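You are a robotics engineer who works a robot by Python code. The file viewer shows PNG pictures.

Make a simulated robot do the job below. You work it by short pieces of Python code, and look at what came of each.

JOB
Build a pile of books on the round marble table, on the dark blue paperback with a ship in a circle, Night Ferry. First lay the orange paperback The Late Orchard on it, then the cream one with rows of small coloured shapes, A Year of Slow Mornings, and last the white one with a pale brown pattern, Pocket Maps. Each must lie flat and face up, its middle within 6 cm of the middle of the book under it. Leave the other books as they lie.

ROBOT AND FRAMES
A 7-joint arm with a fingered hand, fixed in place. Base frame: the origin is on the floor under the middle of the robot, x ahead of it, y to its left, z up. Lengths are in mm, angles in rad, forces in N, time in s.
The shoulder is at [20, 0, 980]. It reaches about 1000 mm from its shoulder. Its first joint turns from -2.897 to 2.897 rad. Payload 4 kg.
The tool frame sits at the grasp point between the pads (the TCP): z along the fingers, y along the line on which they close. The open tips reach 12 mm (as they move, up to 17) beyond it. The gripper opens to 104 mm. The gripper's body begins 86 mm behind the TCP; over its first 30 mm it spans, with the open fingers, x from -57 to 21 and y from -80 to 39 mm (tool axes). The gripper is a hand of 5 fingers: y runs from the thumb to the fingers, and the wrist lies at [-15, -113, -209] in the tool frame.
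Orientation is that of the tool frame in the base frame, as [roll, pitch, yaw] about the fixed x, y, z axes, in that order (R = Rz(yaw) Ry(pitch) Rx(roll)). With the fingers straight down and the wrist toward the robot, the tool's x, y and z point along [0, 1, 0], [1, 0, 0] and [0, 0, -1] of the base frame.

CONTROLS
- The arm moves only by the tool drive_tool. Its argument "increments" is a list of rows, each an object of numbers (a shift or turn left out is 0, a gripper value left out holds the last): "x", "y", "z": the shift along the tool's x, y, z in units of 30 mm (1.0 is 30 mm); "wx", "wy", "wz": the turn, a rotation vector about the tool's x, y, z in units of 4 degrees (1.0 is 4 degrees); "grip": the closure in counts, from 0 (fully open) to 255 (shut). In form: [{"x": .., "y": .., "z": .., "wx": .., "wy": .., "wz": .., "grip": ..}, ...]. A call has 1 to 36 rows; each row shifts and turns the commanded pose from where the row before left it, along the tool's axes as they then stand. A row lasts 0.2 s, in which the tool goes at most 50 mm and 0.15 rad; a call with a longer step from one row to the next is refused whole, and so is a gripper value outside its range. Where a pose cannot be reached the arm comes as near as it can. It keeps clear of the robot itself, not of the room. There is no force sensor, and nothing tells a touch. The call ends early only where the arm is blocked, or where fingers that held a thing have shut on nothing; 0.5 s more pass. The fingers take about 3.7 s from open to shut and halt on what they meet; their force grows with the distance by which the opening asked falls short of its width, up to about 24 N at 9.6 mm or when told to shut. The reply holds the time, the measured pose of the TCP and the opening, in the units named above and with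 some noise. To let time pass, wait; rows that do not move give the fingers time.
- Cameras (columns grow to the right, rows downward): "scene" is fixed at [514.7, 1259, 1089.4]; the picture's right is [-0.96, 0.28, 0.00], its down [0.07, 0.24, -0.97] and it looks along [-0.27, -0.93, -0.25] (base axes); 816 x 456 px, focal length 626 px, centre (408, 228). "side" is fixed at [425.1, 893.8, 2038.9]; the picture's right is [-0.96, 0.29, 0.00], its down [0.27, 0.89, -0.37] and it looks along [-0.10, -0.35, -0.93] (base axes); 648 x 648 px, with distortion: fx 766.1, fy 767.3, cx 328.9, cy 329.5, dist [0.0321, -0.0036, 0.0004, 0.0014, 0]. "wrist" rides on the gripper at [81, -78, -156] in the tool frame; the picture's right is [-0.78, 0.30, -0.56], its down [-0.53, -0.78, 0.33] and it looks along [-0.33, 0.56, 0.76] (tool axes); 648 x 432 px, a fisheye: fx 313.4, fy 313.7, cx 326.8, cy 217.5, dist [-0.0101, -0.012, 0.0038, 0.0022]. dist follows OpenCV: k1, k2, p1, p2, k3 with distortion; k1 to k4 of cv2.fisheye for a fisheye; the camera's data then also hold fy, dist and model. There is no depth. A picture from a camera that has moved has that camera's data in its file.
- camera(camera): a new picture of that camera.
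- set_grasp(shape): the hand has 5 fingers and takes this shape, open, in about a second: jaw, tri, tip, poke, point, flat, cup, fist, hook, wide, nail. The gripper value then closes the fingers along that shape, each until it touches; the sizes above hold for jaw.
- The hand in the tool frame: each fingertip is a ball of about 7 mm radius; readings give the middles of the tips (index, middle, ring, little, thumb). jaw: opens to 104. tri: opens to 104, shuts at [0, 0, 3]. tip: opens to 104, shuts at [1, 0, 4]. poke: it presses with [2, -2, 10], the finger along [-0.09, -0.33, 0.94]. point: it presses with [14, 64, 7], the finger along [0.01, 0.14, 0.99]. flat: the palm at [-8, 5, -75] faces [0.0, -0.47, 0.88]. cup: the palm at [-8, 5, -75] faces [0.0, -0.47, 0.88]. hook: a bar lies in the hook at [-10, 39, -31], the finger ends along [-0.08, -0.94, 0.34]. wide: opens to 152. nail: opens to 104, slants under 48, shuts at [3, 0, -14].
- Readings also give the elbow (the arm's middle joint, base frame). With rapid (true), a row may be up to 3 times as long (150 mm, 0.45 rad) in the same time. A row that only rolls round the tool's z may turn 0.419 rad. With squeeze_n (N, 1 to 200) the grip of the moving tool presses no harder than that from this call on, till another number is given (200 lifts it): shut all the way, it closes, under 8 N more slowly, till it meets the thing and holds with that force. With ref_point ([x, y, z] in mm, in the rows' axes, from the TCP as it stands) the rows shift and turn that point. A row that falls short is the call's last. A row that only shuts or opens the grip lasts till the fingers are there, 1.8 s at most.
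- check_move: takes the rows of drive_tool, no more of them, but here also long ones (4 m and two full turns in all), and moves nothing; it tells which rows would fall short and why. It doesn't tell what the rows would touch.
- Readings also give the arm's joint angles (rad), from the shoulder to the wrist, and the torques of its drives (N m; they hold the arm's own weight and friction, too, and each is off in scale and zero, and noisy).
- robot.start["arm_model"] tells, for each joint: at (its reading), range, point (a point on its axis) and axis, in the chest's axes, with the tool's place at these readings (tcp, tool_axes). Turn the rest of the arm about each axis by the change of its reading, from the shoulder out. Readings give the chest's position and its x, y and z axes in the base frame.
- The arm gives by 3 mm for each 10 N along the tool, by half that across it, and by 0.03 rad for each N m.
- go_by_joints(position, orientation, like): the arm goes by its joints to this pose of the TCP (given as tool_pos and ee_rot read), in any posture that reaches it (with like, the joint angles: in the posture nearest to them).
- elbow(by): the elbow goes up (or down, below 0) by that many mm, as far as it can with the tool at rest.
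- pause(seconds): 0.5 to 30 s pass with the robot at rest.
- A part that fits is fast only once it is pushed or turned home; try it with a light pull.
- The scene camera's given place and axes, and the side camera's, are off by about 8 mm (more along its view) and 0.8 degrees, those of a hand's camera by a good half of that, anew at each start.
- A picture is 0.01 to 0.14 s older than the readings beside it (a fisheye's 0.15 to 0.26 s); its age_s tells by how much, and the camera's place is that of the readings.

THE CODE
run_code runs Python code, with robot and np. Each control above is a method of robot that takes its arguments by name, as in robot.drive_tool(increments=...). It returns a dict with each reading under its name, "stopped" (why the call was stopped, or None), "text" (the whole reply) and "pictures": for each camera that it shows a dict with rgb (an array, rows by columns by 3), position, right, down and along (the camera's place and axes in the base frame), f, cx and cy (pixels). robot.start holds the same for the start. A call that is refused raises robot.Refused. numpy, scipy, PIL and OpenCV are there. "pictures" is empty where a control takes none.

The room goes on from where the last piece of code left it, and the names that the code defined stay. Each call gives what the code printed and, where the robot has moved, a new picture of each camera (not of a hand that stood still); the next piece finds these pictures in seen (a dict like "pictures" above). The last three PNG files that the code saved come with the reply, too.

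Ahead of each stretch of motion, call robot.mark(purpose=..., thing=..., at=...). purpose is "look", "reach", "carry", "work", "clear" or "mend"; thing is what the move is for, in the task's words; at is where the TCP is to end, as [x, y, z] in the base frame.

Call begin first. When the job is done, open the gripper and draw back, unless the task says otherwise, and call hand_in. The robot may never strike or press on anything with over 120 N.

Request:
begin()

```text
The code runs in /workdir/runs/start0.
t: 0.0
tool_pos: [505.1, 223.2, 1023.9]
ee_rot: [-3.141, 0.001, 1.572]
opening: 103.7
shape: jaw
fingertips: [[6.2, 57.8, 2.9], [-11.0, 58.8, 4.0], [-27.9, 59.1, -0.5], [-43.4, 57.3, -19.1], [0.0, -58.8, 1.7]]
joint angles: [0.346, 0.298, 1.031, 1.721, -0.838, 0.855, 1.035]
joint torques: [0.04, -7.48, 3.37, -7.94, -0.34, -0.38, 0.0]
elbow: [127.0, -40.1, 1344.9]
chest position: [-1.4, -0.1, 980.7]
chest axes: [[1.0, 0.0, 0.0], [0.0, 1.0, 0.0], [0.0, 0.0, 1.0]]
at 0 s; pictures: scene, wrist, side
```

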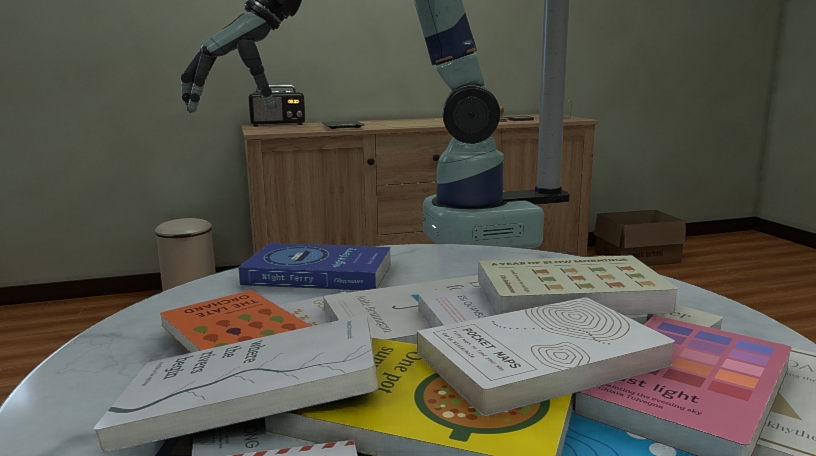

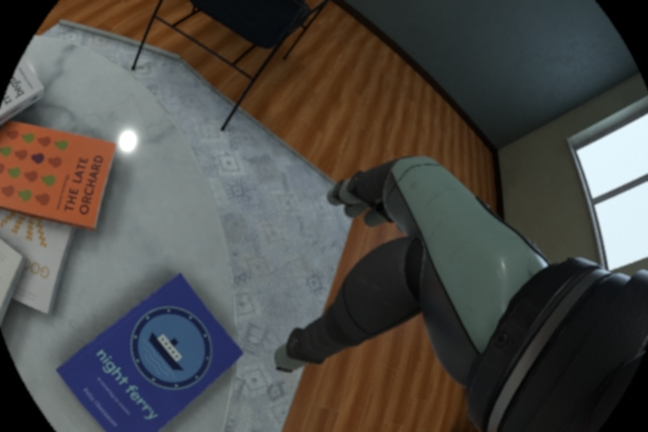

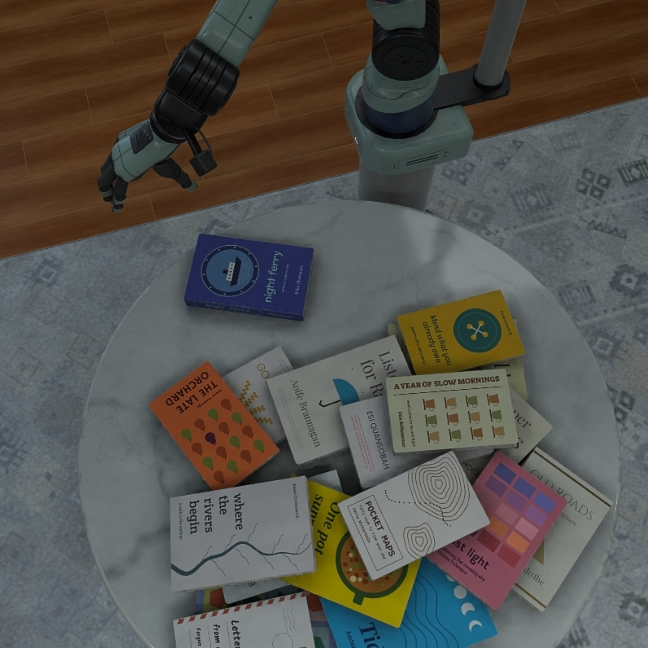

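```python
import cv2, json
from PIL import Image
S=robot.start
print(S.keys())
print(S['arm_model'])
for k,p in S['pictures'].items():
    print(k,{a:b for a,b in p.items() if a!='rgb'})
    Image.fromarray(p['rgb']).save(f'{k}0.png')
def crop(img,box,s,name):
    x0,y0,x1,y1=box
    c=cv2.resize(img[y0:y1,x0:x1],None,fx=s,fy=s,interpolation=cv2.INTER_CUBIC)
    Image.fromarray(c).save(name)
crop(S['pictures']['side']['rgb'],(130,210,390,510),4,'a.png')
crop(S['pictures']['side']['rgb'],(320,330,580,630),4,'b.png')
crop(S['pictures']['scene']['rgb'],(100,220,816,456),2,'c.png')
```

```text
dict_keys(['stopped', 'text', 't', 'tool_pos', 'ee_rot', 'opening', 'shape', 'fingertips', 'joint angles', 'joint torques', 'elbow', 'chest position', 'chest axes', 'pictures', 'arm_model'])
{'at': [0.3461, 0.2981, 1.03219, 1.7202, -0.83828, 0.85539, 1.03463], 'range': [[-2.86234, 2.86234], [-1.46608, 2.05949], [-2.56563, 2.56563], [0.03491, 2.6529], [-2.86234, 2.86234], [-2.00713, 2.00713], [-3.00197, 3.00197]], 'point': [[20.0, 0.0, -190.0], [20.0, 0.0, 0.0], [51.5, -11.4, 109.0], [125.0, -37.9, 363.2], [210.5, 41.0, 327.8], [392.1, 208.7, 252.6], [434.3, 208.7, 196.7]], 'axis': [[0.0, 0.0, -1.0], [0.3392, 0.9407, 0.0], [0.2764, -0.0997, 0.9559], [-0.5979, 0.7609, 0.2522], [0.703, 0.6489, -0.2912], [-0.6862, 0.5112, -0.5175], [0.6022, 0.0002, -0.7984]], 'slides': [False, False, False, False, False, False, False], 'tcp': [505.7, 223.8, 43.4], 'tool_axes': [[0.0002, 1.0, 0.0004], [1.0, -0.0002, 0.0004], [0.0004, 0.0004, -1.0]]}
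scene {'position': array([ 514.7, 1259. , 1089.4]), 'right': array([-0.959 ,  0.2835,  0.    ]), 'down': array([ 0.0711,  0.2404, -0.9681]), 'along': array([-0.2745, -0.9283, -0.2507]), 'f': 626.4, 'cx': 408.0, 'cy': 228.0, 'age_s': 0.12}
wrist {'position': array([ 428.9,  304.4, 1179.1]), 'right': array([ 0.2971, -0.7761,  0.5562]), 'down': array([-0.7767, -0.5353, -0.332 ]), 'along': array([ 0.5555, -0.3333, -0.7618]), 'f': 313.4, 'cx': 326.8, 'cy': 217.5, 'fy': 313.7, 'dist': array([-0.0101, -0.012 ,  0.0038,  0.0022]), 'model': 'fisheye', 'age_s': 0.21}
side {'position': array([ 425.1,  893.8, 2038.9]), 'right': array([-0.9585,  0.2852,  0.    ]), 'down': array([ 0.2653,  0.8915, -0.3671]), 'along': array([-0.1047, -0.3519, -0.9302]), 'f': 766.1, 'cx': 328.9, 'cy': 329.5, 'fy': 767.3, 'dist': array([ 0.0321, -0.0036,  0.0004,  0.0014,  0.    ]), 'model': 'radial', 'age_s': 0.12}
at 0 s; pictures: a.png, b.png, c.png
```

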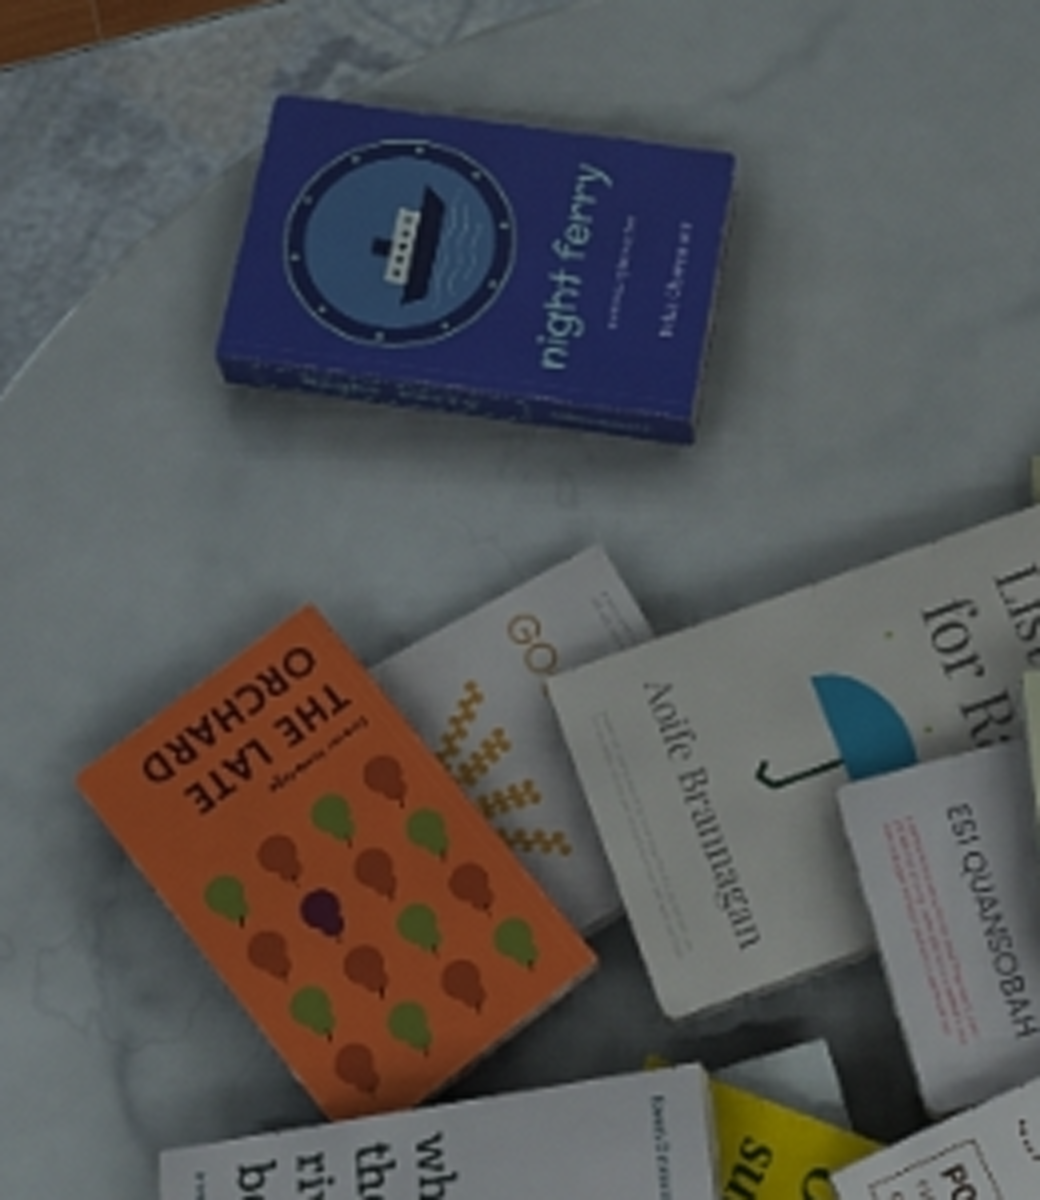

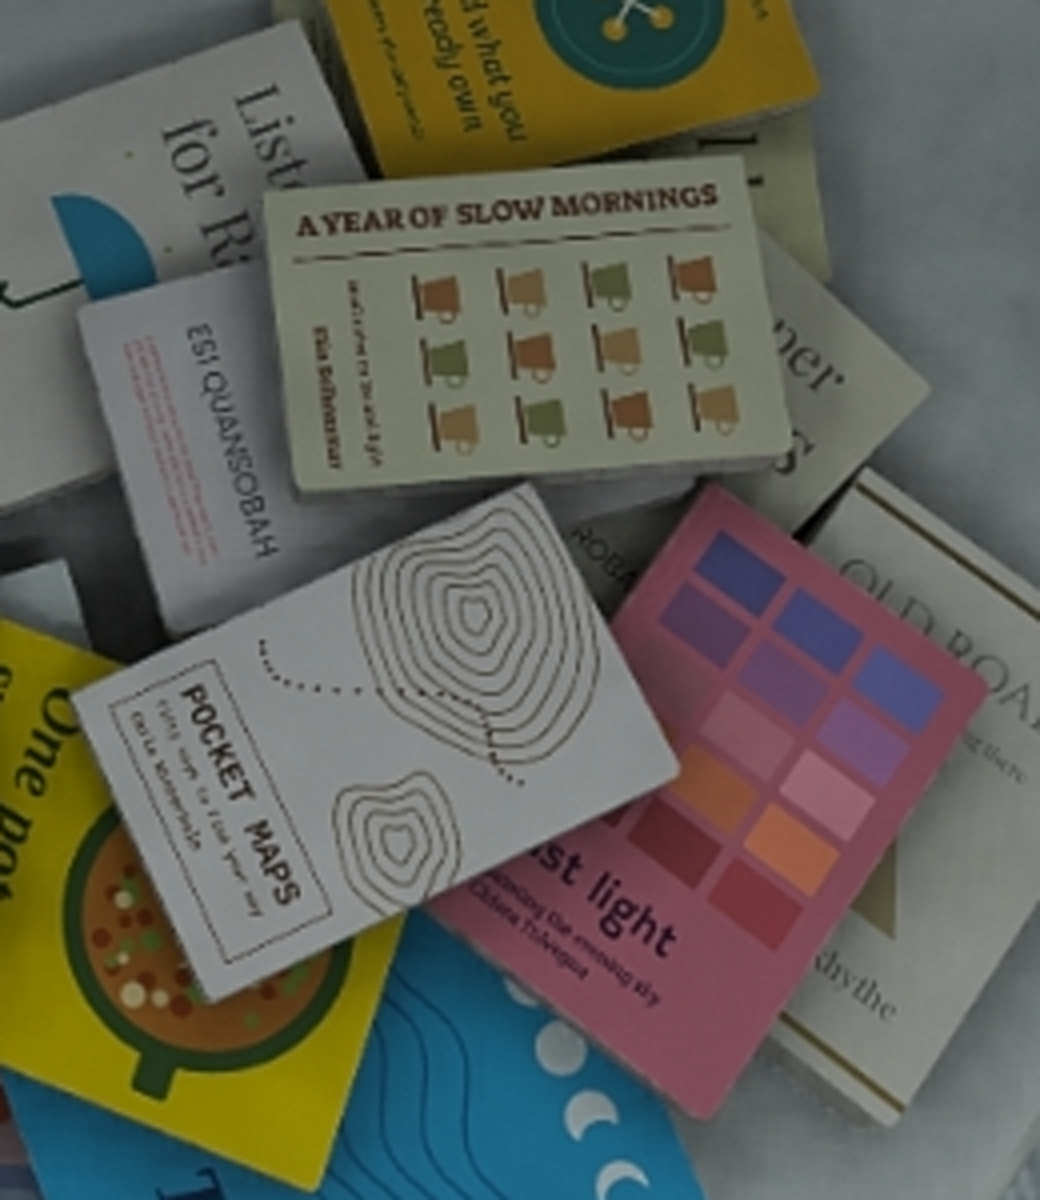

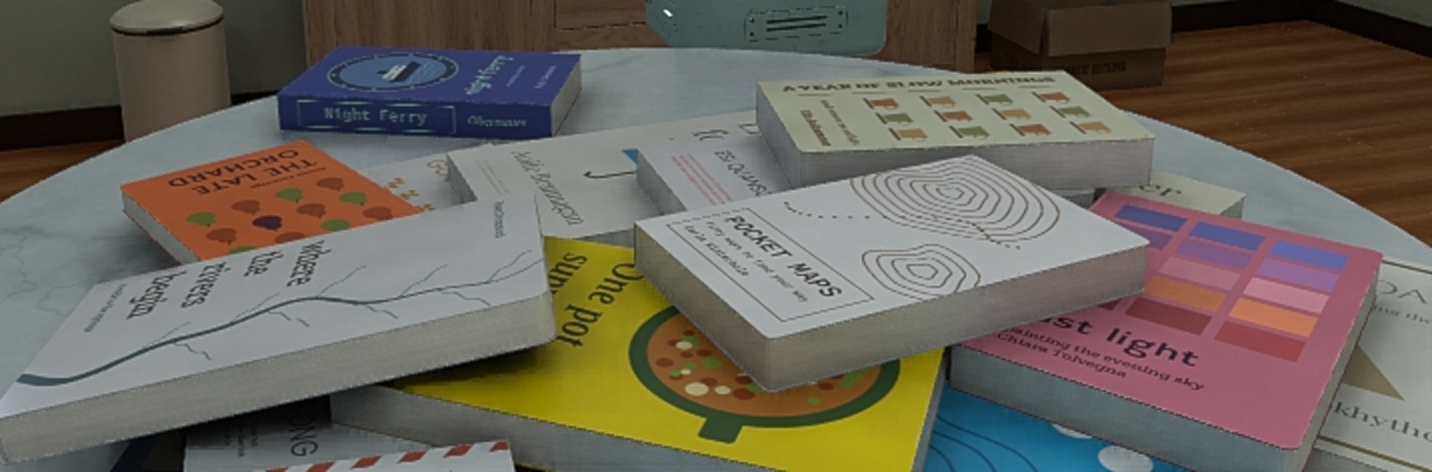

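```python
def avg(cam,n=6):
    ps=[robot.camera(camera=cam)['pictures'][cam] for _ in range(n)]
    p=dict(ps[-1]); p['rgb']=np.mean([q['rgb'].astype(float) for q in ps],0).round().astype(np.uint8)
    for k in ('position','right','down','along'): p[k]=np.mean([q[k] for q in ps],0)
    return p
P0={c:avg(c) for c in ('scene','side','wrist')}
def gcrop(img,box,s,name,gain=1.0,step=10,pts=None,gamma=1.0):
    x0,y0,x1,y1=box
    c=cv2.resize(img[y0:y1,x0:x1],None,fx=s,fy=s,interpolation=cv2.INTER_CUBIC)
    c=np.clip(255*(c/255.*gain)**gamma,0,255).astype(np.uint8).copy()
    for x in range((x0//step+1)*step,x1,step):
        X=int((x-x0+0.5)*s); cv2.line(c,(X,0),(X,8),(255,255,0),1)
        if x%(2*step)==0: cv2.putText(c,str(x),(X-12,20),0,0.4,(255,255,0),1)
    for y in range((y0//step+1)*step,y1,step):
        Y=int((y-y0+0.5)*s); cv2.line(c,(0,Y),(8,Y),(255,255,0),1)
        if y%(2*step)==0: cv2.putText(c,str(y),(10,Y+4),0,0.4,(255,255,0),1)
    if pts is not None:
        for (u,v) in pts:
            cv2.circle(c,(int((u-x0+0.5)*s),int((v-y0+0.5)*s)),3,(255,0,0),1)
    Image.fromarray(c).save(name)
gcrop(P0['scene']['rgb'],(140,230,420,380),5,'a.png',1.3)
gcrop(P0['scene']['rgb'],(400,235,730,435),4,'b.png',1.3)
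gcrop(P0['wrist']['rgb'],(0,30,270,432),3,'c.png',1.3)
print(robot.camera(camera='side')['text'])
```

```text
taken
at 0 s; pictures: a.png, b.png, c.png
```

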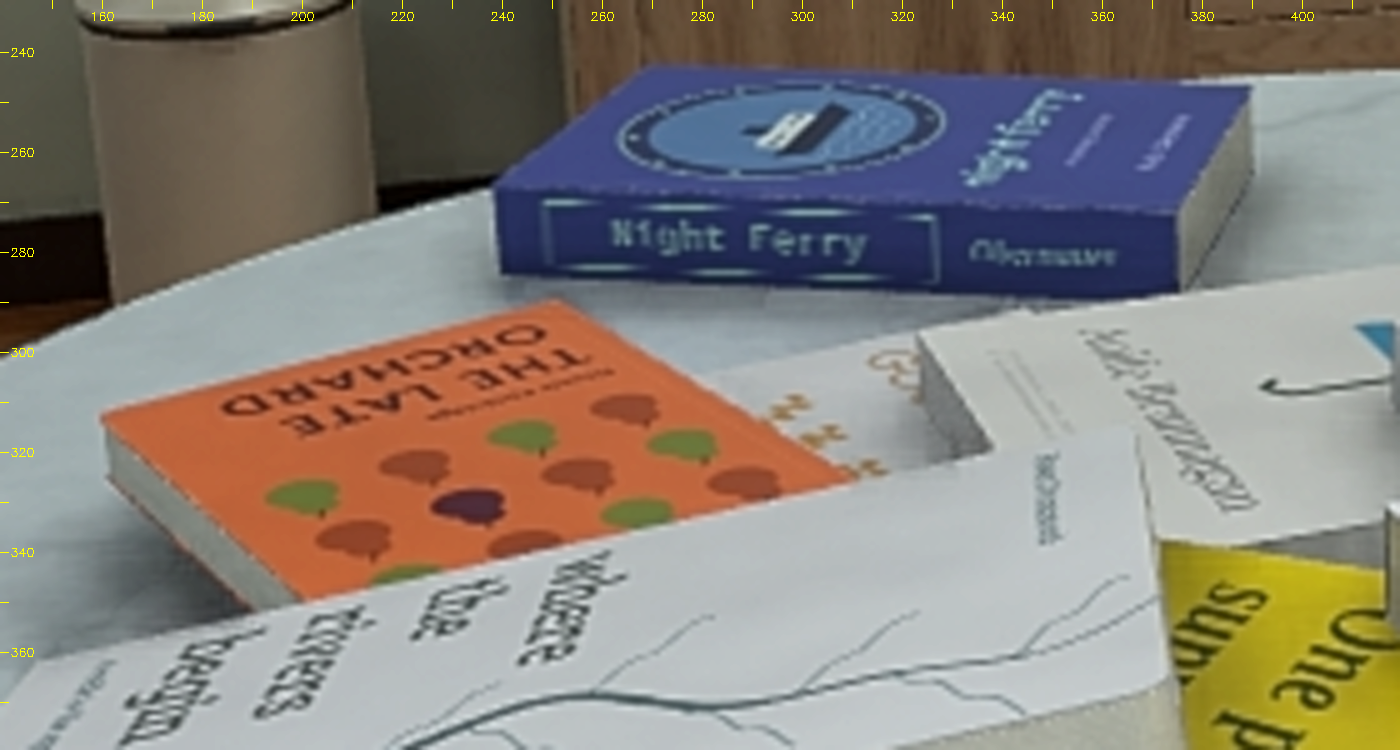

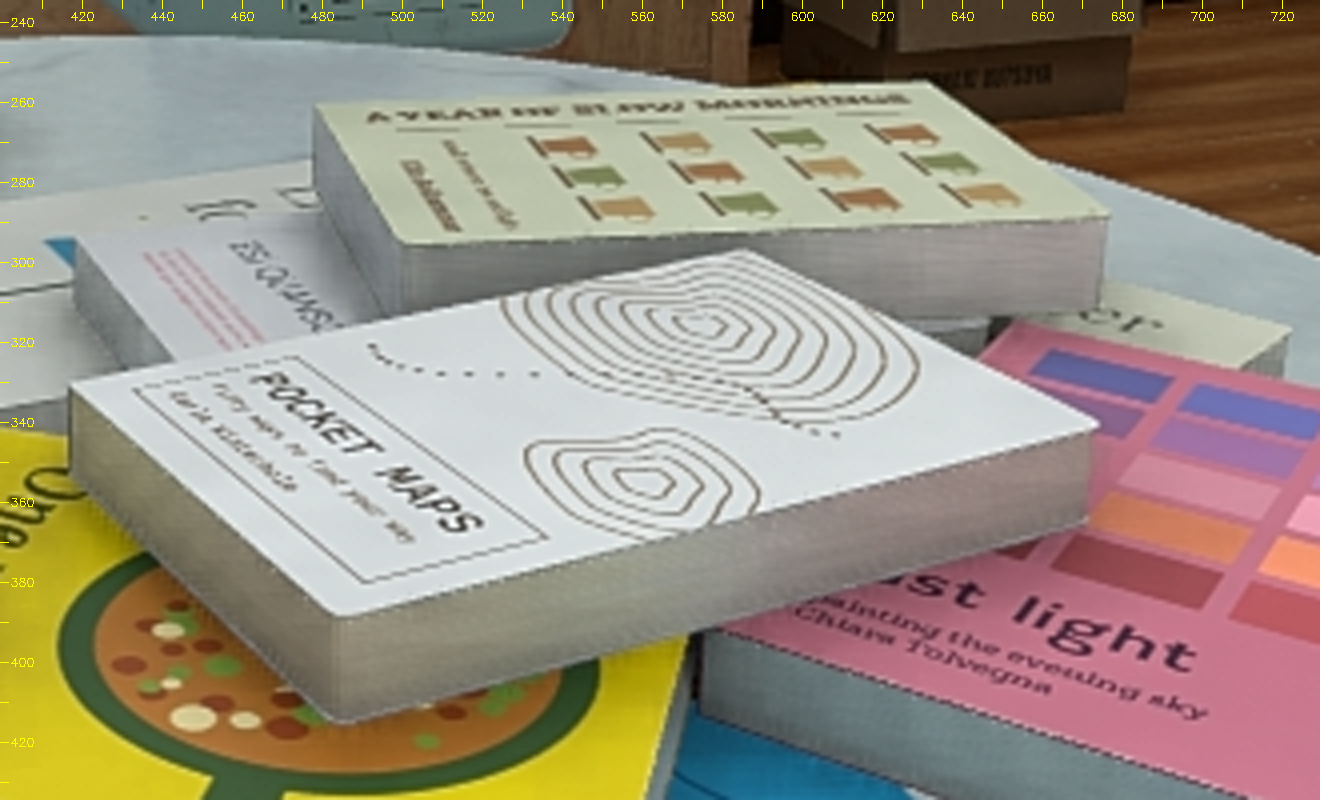

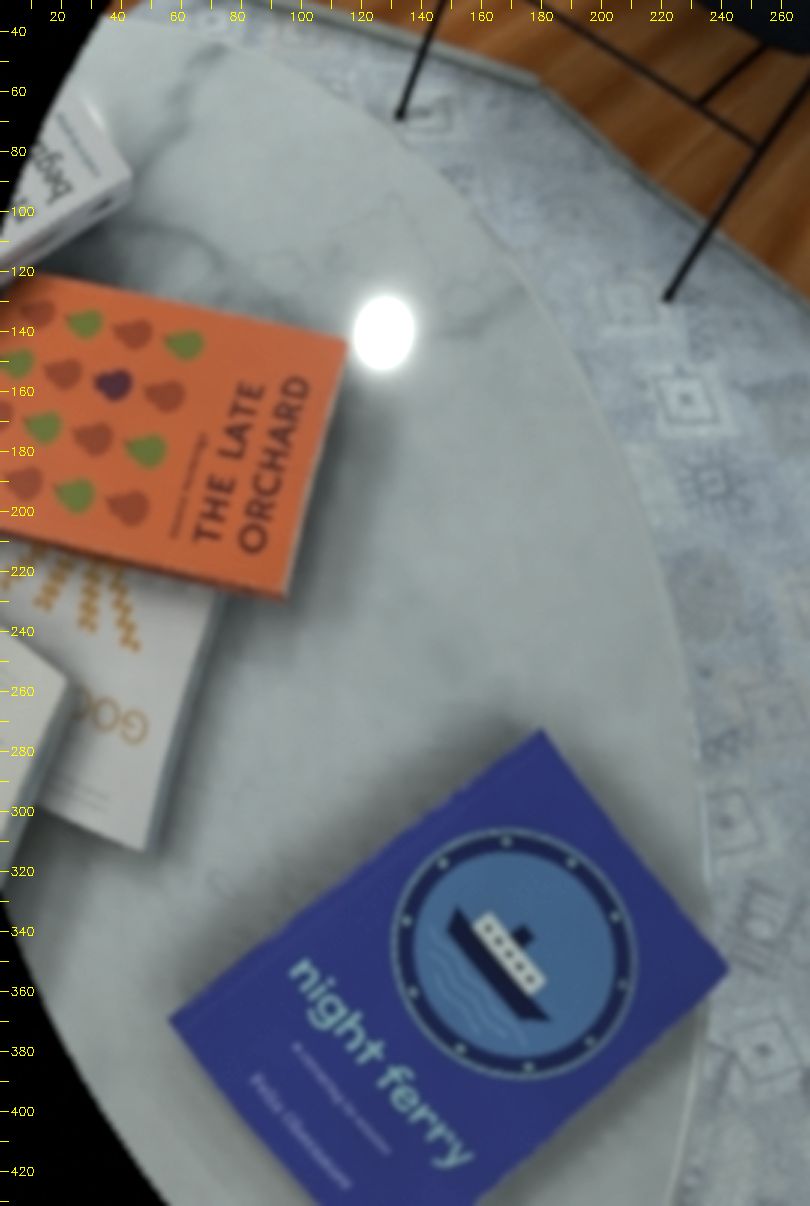

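```python
gcrop(P0['side']['rgb'],(140,220,360,510),5,'a.png',1.6)
gcrop(P0['side']['rgb'],(325,350,545,600),5,'b.png',1.6)
a=cv2.resize(P0['side']['rgb'][100:230,85:225],None,fx=5,fy=5,interpolation=cv2.INTER_CUBIC)
b=cv2.resize(P0['scene']['rgb'][0:130,165:305],None,fx=5,fy=5,interpolation=cv2.INTER_CUBIC)
Image.fromarray(np.clip(np.hstack([a,b])*2.0,0,255).astype(np.uint8)).save('c.png')
```

```text
at 0 s; pictures: a.png, b.png, c.png
```

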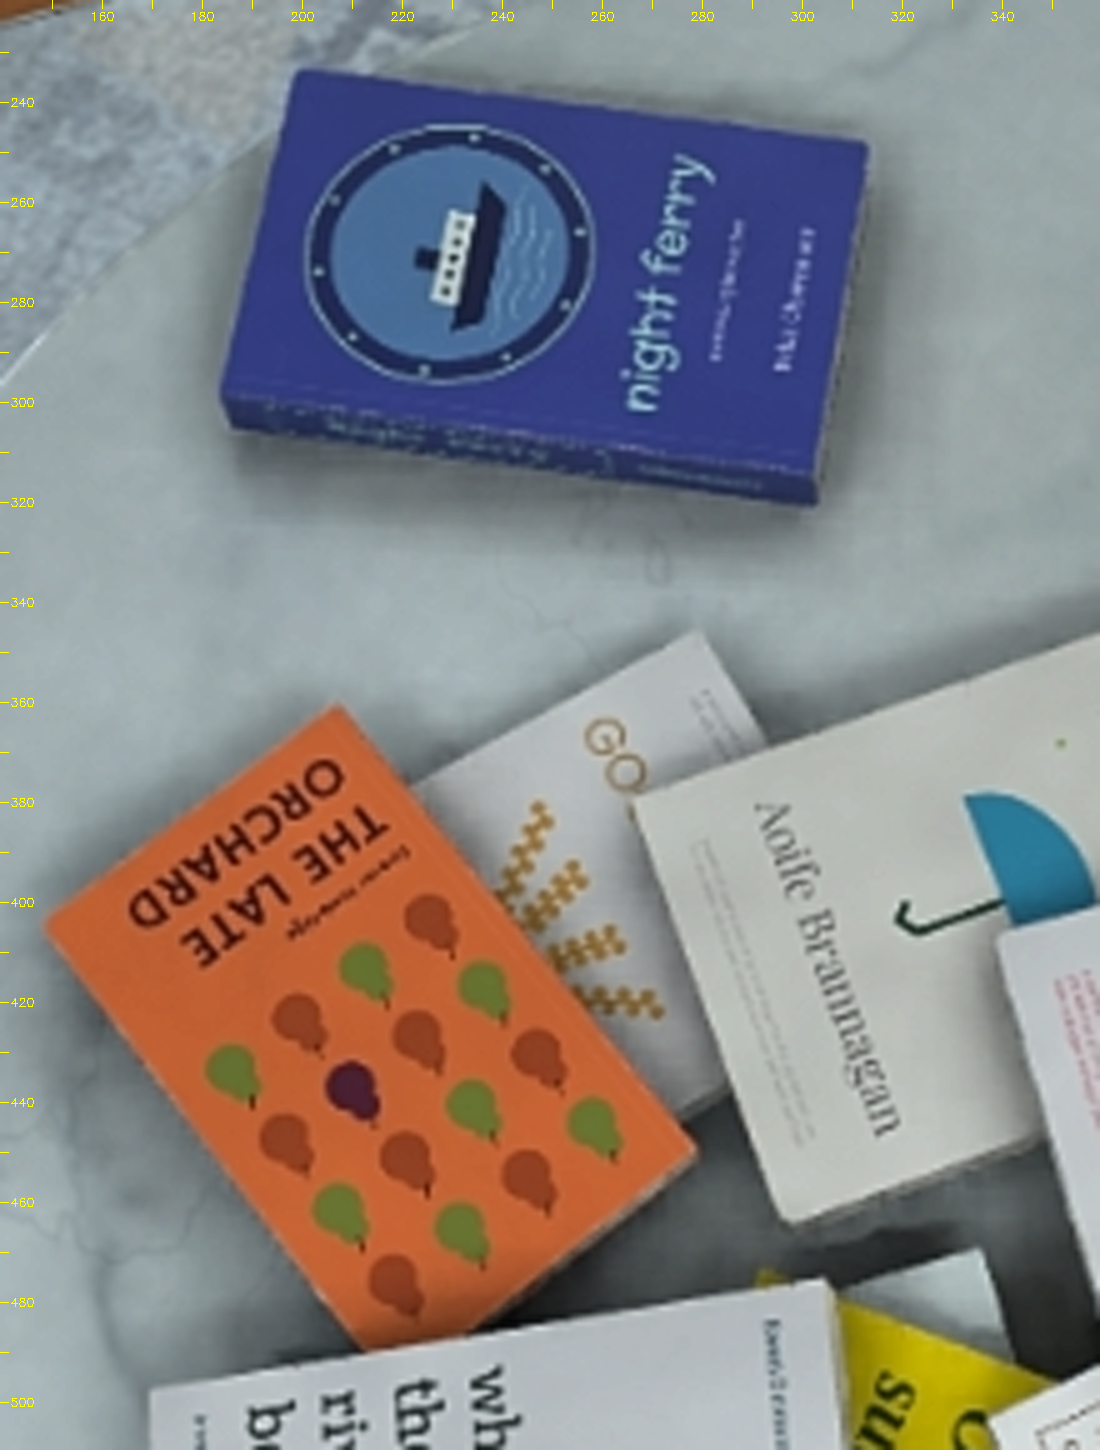

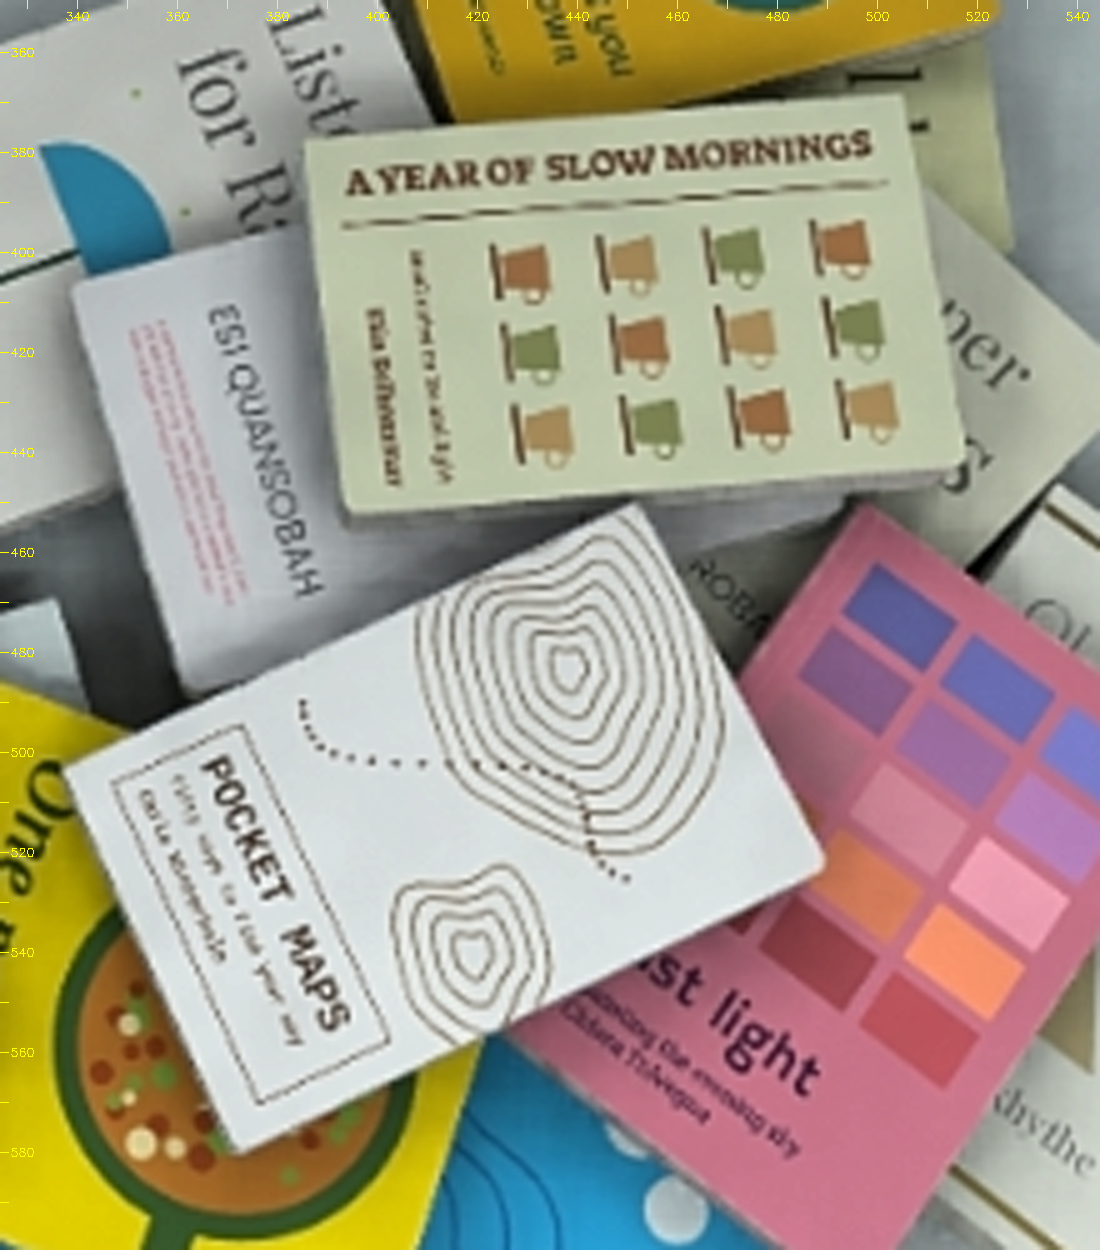

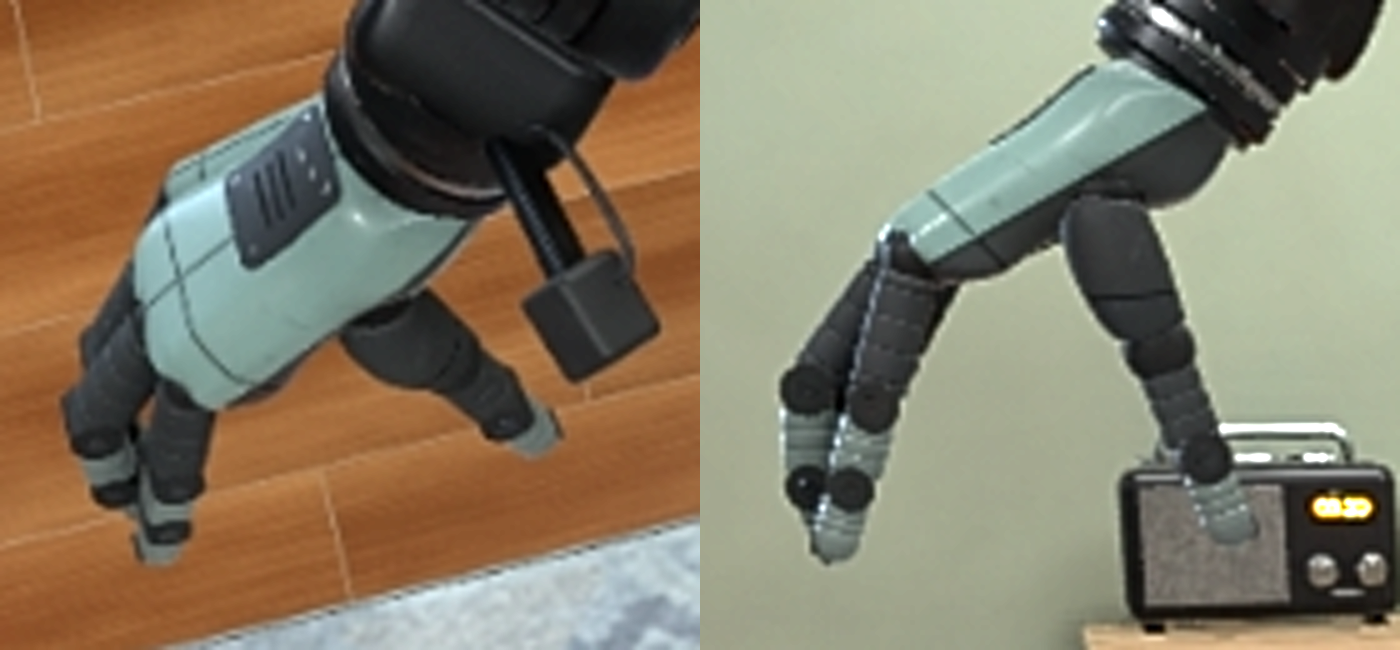

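```python
from scipy.spatial.transform import Rotation as Rot
from scipy.optimize import least_squares
np.set_printoptions(precision=3,suppress=True,linewidth=150)
def camR(p):
    R=np.array([p['right'],p['down'],p['along']]).T
    U,_,Vt=np.linalg.svd(R); return U@Vt
def proj(p,X,d=np.zeros(6)):
    R0=camR(p); R=R0@Rot.from_rotvec(d[3:]).as_matrix(); c=np.array(p['position'])+R0@d[:3]
    Y=(np.atleast_2d(X)-c)@R
    fx=p['f']; fy=p.get('fy',fx); m=p.get('model')
    if m=='fisheye':
        r=np.hypot(Y[:,0],Y[:,1]); th=np.arctan2(r,Y[:,2]); k=p['dist']
        td=th*(1+k[0]*th**2+k[1]*th**4+k[2]*th**6+k[3]*th**8)
        x=Y[:,0]/r*td; y=Y[:,1]/r*td
    else:
        x=Y[:,0]/Y[:,2]; y=Y[:,1]/Y[:,2]
        if m=='radial':
            k1,k2,p1,p2,k3=p['dist']; r2=x*x+y*y; g=1+k1*r2+k2*r2**2+k3*r2**3
            x,y=x*g+2*p1*x*y+p2*(r2+2*x*x), y*g+p1*(r2+2*y*y)+2*p2*x*y
    return np.c_[fx*x+p['cx'],fy*y+p['cy']]
def ray(p,uv,d=np.zeros(6)):
    R0=camR(p); R=R0@Rot.from_rotvec(d[3:]).as_matrix(); c=np.array(p['position'])+R0@d[:3]
    K=np.array([[p['f'],0,p['cx']],[0,p.get('fy',p['f']),p['cy']],[0,0,1.]])
    a=np.array(uv,float).reshape(1,1,2); m=p.get('model')
    if m=='fisheye': n=cv2.fisheye.undistortPoints(a,K,np.array(p['dist']))[0,0]
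    elif m=='radial': n=cv2.undistortPoints(a,K,np.array(p['dist']))[0,0]
    else: n=cv2.undistortPoints(a,K,None)[0,0]
    v=R@np.array([n[0],n[1],1]); return c,v/np.linalg.norm(v)
def tri(rs):
    A=np.zeros((3,3));b=np.zeros(3)
    for c,v in rs:
        M=np.eye(3)-np.outer(v,v);A+=M;b+=M@c
    return np.linalg.solve(A,b)
def cc(x0,y0,s): return lambda X,Y:(x0+X/s-0.5,y0+Y/s-0.5)
sa=cc(140,230,5); sb=cc(400,235,4); da=cc(140,220,5); db=cc(325,350,5); wa=cc(0,30,3)
PIC={'scene':P0['scene'],'side':P0['side'],'w0':P0['wrist']}
OBS={
'NF_bl':{'scene':sa(645,65),'side':da(297,67),'w0':wa(731,968)},
'NF_br':{'scene':sa(1252,86),'side':da(870,143)},
'NF_fl':{'scene':sa(494,186),'side':da(220,393),'w0':wa(542,729)},
'NF_fr':{'scene':sa(1178,210),'side':da(816,473),'w0':wa(168,1019)},
'NF_flb':{'scene':sa(500,273),'side':da(230,428)},
'NF_frb':{'scene':sa(1180,298),'side':da(818,506)},
'O_A':{'scene':sa(557,298),'side':da(337,702),'w0':wa(285,592)},
'O_B':{'scene':sa(100,415),'side':da(43,922),'w0':wa(348,341)},
'O_p':{'scene':sa(468,506),'side':da(352,1090),'w0':wa(113,384)},
'O_g1':{'scene':sa(523,436),'side':da(365,970),'w0':wa(146,451)},
'O_g2':{'scene':sa(683,444),'side':da(484,990),'w0':wa(75,496)},
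'O_g3':{'scene':sa(303,496),'side':da(232,1073),'w0':wa(184,345)},
'O_g4':{'scene':sa(640,513),'side':da(472,1108),'w0':wa(43,427)},
'Aoife':{'scene':sa(918,333),'side':da(633,797),'w0':wa(68,681)},
'riv1':{'scene':sa(1135,427),'side':da(828,1277)},
'riv2':{'scene':sa(35,660),'side':da(150,1389),'w0':wa(131,174)},
'GO':{'side':da(699,628),'w0':wa(146,852)},
'Y_bl':{'scene':sb(314,104),'side':db(305,140)},
'Y_br':{'scene':sb(930,82),'side':db(903,94)},
'Y_fr':{'scene':sb(1112,214),'side':db(967,462)},
'Y_fl':{'scene':sb(400,245),'side':db(346,514)},
'P_l':{'scene':sb(70,386),'side':db(63,767)},
'P_t':{'scene':sb(742,249),'side':db(636,502)},
'P_r':{'scene':sb(1102,426),'side':db(828,868)},
'P_f':{'scene':sb(335,617),'side':db(237,1156)},
'P_c1':{'scene':sb(703,324),'side':db(570,669)},
'P_c2':{'scene':sb(643,482),'side':db(473,957)},
'ESI':{'scene':sb(76,237),'side':db(72,286)},
}
def Rof(r): return Rot.from_euler('xyz',r['ee_rot']).as_matrix()
def tips(r): return np.array(r['tool_pos'])+np.array(r['fingertips'])@Rof(r).T
T0=tips(S)
h1=cc(85,100,5);h2=cc(165,0,5)
KNOWN=[('side',T0[4],h1(540,435),1.5),('side',T0[0],h1(160,545),1.5),('scene',T0[4],h2(532,525),1.2),('scene',T0[0],h2(138,540),1.2)]
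for c,X,uv,s in KNOWN: print(c,proj(PIC[c],X),uv)
print(proj(PIC['w0'],T0))
def cid(c): return {'sc':0,'si':1}.get(c[:2],2)
def BA(verbose=True):
    names=list(OBS)
    X0=np.array([tri([ray(PIC[c],uv) for c,uv in OBS[n].items()]) for n in names])
    sig=np.array([[5,5,8,.009,.009,.009],[5,5,8,.009,.009,.009],[3,3,4,.005,.005,.005]])
    def res(x):
        D=x[:18].reshape(3,6)*sig;X=x[18:].reshape(-1,3);r=[x[:18]]
        for n,Xi in zip(names,X):
            for c,uv in OBS[n].items(): r.append((proj(PIC[c],Xi,D[cid(c)])[0]-uv)/(0.5 if cid(c)<2 else 0.8))
        for c,Xk,uv,s in KNOWN: r.append((proj(PIC[c],Xk,D[cid(c)])[0]-uv)/s)
        d=dict(zip(names,X))
        z=np.array([d[k][2] for k in('NF_bl','NF_br','NF_fl','NF_fr')]); r.append((z-z.mean())/0.7)
        return np.concatenate(r)
    o=least_squares(res,np.r_[np.zeros(18),X0.ravel()],loss='soft_l1',f_scale=2)
    D=o.x[:18].reshape(3,6)*sig; X=dict(zip(names,o.x[18:].reshape(-1,3)))
    cov=np.linalg.inv(o.jac.T@o.jac); sd=np.sqrt(np.diag(cov))[18:].reshape(-1,3)
    if verbose:
        print('cost',o.cost);print(D)
        for n,s_ in zip(names,sd): print(n,X[n].round(1),s_.round(1),[np.round(np.linalg.norm(proj(PIC[c],X[n],D[cid(c)])[0]-uv),1).item() for c,uv in OBS[n].items()])
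    return D,X
D,X=BA()
for a,b in [('NF_bl','NF_br'),('NF_fl','NF_fr'),('NF_bl','NF_fl'),('NF_br','NF_fr'),('O_A','O_B'),('Y_bl','Y_br'),('Y_fl','Y_fr'),('Y_bl','Y_fl'),('Y_br','Y_fr'),('P_l','P_t'),('P_f','P_r'),('P_l','P_f'),('P_t','P_r')]: print(a,b,np.linalg.norm(X[a]-X[b]).round(1))
```

```text
side [[191.334 186.797]] (192.5, 186.5)
side [[117.305 209.501]] (116.5, 208.5)
scene [[264.721 109.364]] (270.9, 104.5)
scene [[187.307 111.93 ]] (192.1, 107.5)
[[341.04  201.202]
 [358.518 213.826]
 [379.264 223.764]
 [411.196 228.797]
 [291.95  368.153]]
cost 14.040841380331006
[[-1.009  2.218 11.629 -0.006 -0.012  0.008]
 [ 0.595 -0.56  -0.799 -0.001  0.001 -0.008]
 [ 4.56   1.305 -8.238 -0.006  0.001  0.003]]
NF_bl [461.  167.2 781. ] [1.5 2.6 2.2] [0.5, 0.4, 0.3]
NF_br [264.9 256.1 780.8] [2.  2.7 2.2] [0.2, 0.2]
NF_fl [515.8 288.2 780.7] [1.5 2.3 2.1] [0.2, 0.0, 0.3]
NF_fr [319.1 377.5 781. ] [1.8 2.3 2.2] [0.2, 0.2, 0.7]
NF_flb [516.6 289.4 752.4] [1.5 2.6 2.4] [0.3, 0.4]
NF_frb [319.3 379.  753.8] [1.8 2.6 2.5] [0.0, 0.1]
O_A [501.3 416.2 787.3] [1.5 2.3 2.1] [0.1, 0.3, 0.6]
O_B [613.8 466.  787.1] [1.7 2.3 2.2] [0.2, 0.1, 0.4]
O_p [526.5 551.4 787.5] [1.8 2.5 2.2] [0.0, 0.1, 0.3]
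O_g1 [513.  512.6 787.5] [1.7 2.4 2.2] [0.0, 0.2, 0.4]
O_g2 [476.2 530.1 787.7] [1.7 2.4 2.2] [0.1, 0.2, 0.5]
O_g3 [563.3 534.6 787.6] [1.8 2.5 2.2] [0.0, 0.2, 0.4]
O_g4 [489.  568.4 788. ] [1.8 2.5 2.3] [0.2, 0.4, 0.1]
Aoife [411.9 479.7 790.4] [1.6 2.4 2.2] [0.1, 0.2, 0.4]
riv1 [392.7 664.1 835.4] [2.  2.9 2.4] [0.1, 0.2]
riv2 [609.5 631.4 799.7] [2.  2.7 2.4] [0.2, 0.3, 0.3]
GO [373.6 418.2 768.7] [1.7 2.3 3.2] [0.2, 0.3]
Y_bl [223.7 548.2 841.5] [2.2 2.8 2.4] [0.2, 0.3]
Y_br [ 28.9 588.1 841.9] [3.1 3.3 3. ] [0.4, 0.5]
Y_fr [ 54.8 708.2 842.3] [3.2 3.5 3.1] [0.1, 0.2]
Y_fl [248.6 669.8 841.6] [2.3 3.  2.6] [0.0, 0.0]
P_l [356.  719.8 836.6] [2.1 3.1 2.5] [0.2, 0.3]
P_t [158.3 690.9 837.8] [2.7 3.3 2.8] [0.1, 0.2]
P_r [140.6 813.4 838.3] [3.  3.7 3. ] [0.1, 0.2]
P_f [339.2 843.2 838.9] [2.5 3.6 2.8] [0.1, 0.1]
P_c1 [195.9 735.  838.5] [2.6 3.3 2.8] [0.1, 0.2]
P_c2 [253.3 808.5 838.6] [2.6 3.5 2.8] [0.1, 0.1]
ESI [308.1 567.1 813.4] [2.  2.7 2.4] [0.0, 0.1]
NF_bl NF_br 215.4
NF_fl NF_fr 216.0
NF_bl NF_fl 132.8
NF_br NF_fr 133.0
O_A O_B 123.0
Y_bl Y_br 198.9
Y_fl Y_fr 197.6
Y_bl Y_fl 124.1
Y_br Y_fr 122.8
P_l P_t 199.8
P_f P_r 200.8
P_l P_f 124.6
P_t P_r 123.7
at 0 s; pictures: none, as the robot has not moved
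```

```python
robot.mark(purpose='reach',thing='the orange paperback The Late Orchard',at=[516,535,780])
r=robot.set_grasp(shape='wide'); print(r['text'])
Rw=r
P1={c:avg(c,4) for c in ('scene','side','wrist')}
T=tips(r)
gcrop(P1['scene']['rgb'],(150,0,320,130),7,'a.png',2.0,pts=proj(P1['scene'],T,D[0]))
gcrop(P1['side']['rgb'],(75,100,235,230),7,'b.png',2.0,pts=proj(P1['side'],T,D[1]))
gcrop(P1['wrist']['rgb'],(220,120,560,432),3,'c.png',1.6,pts=proj(P1['wrist'],T,D[2]))
```

```text
t: 0.9
tool_pos: [505.1, 223.1, 1023.9]
ee_rot: [-3.141, 0.001, 1.572]
opening: 147.8
shape: wide
fingertips: [[5.4, 81.8, -12.5], [-11.6, 80.3, -11.1], [-27.6, 80.6, -13.2], [-44.1, 72.9, -32.9], [-1.5, -82.8, -14.7]]
joint angles: [0.346, 0.298, 1.031, 1.721, -0.838, 0.855, 1.035]
joint torques: [-0.09, -7.66, 3.16, -7.62, -0.39, -0.43, -0.01]
elbow: [127.0, -40.1, 1344.9]
chest position: [-1.4, -0.1, 980.7]
chest axes: [[1.0, 0.0, 0.0], [0.0, 1.0, 0.0], [0.0, 0.0, 1.0]]
at 1 s; pictures: scene, wrist, side, a.png, b.png, c.png
```

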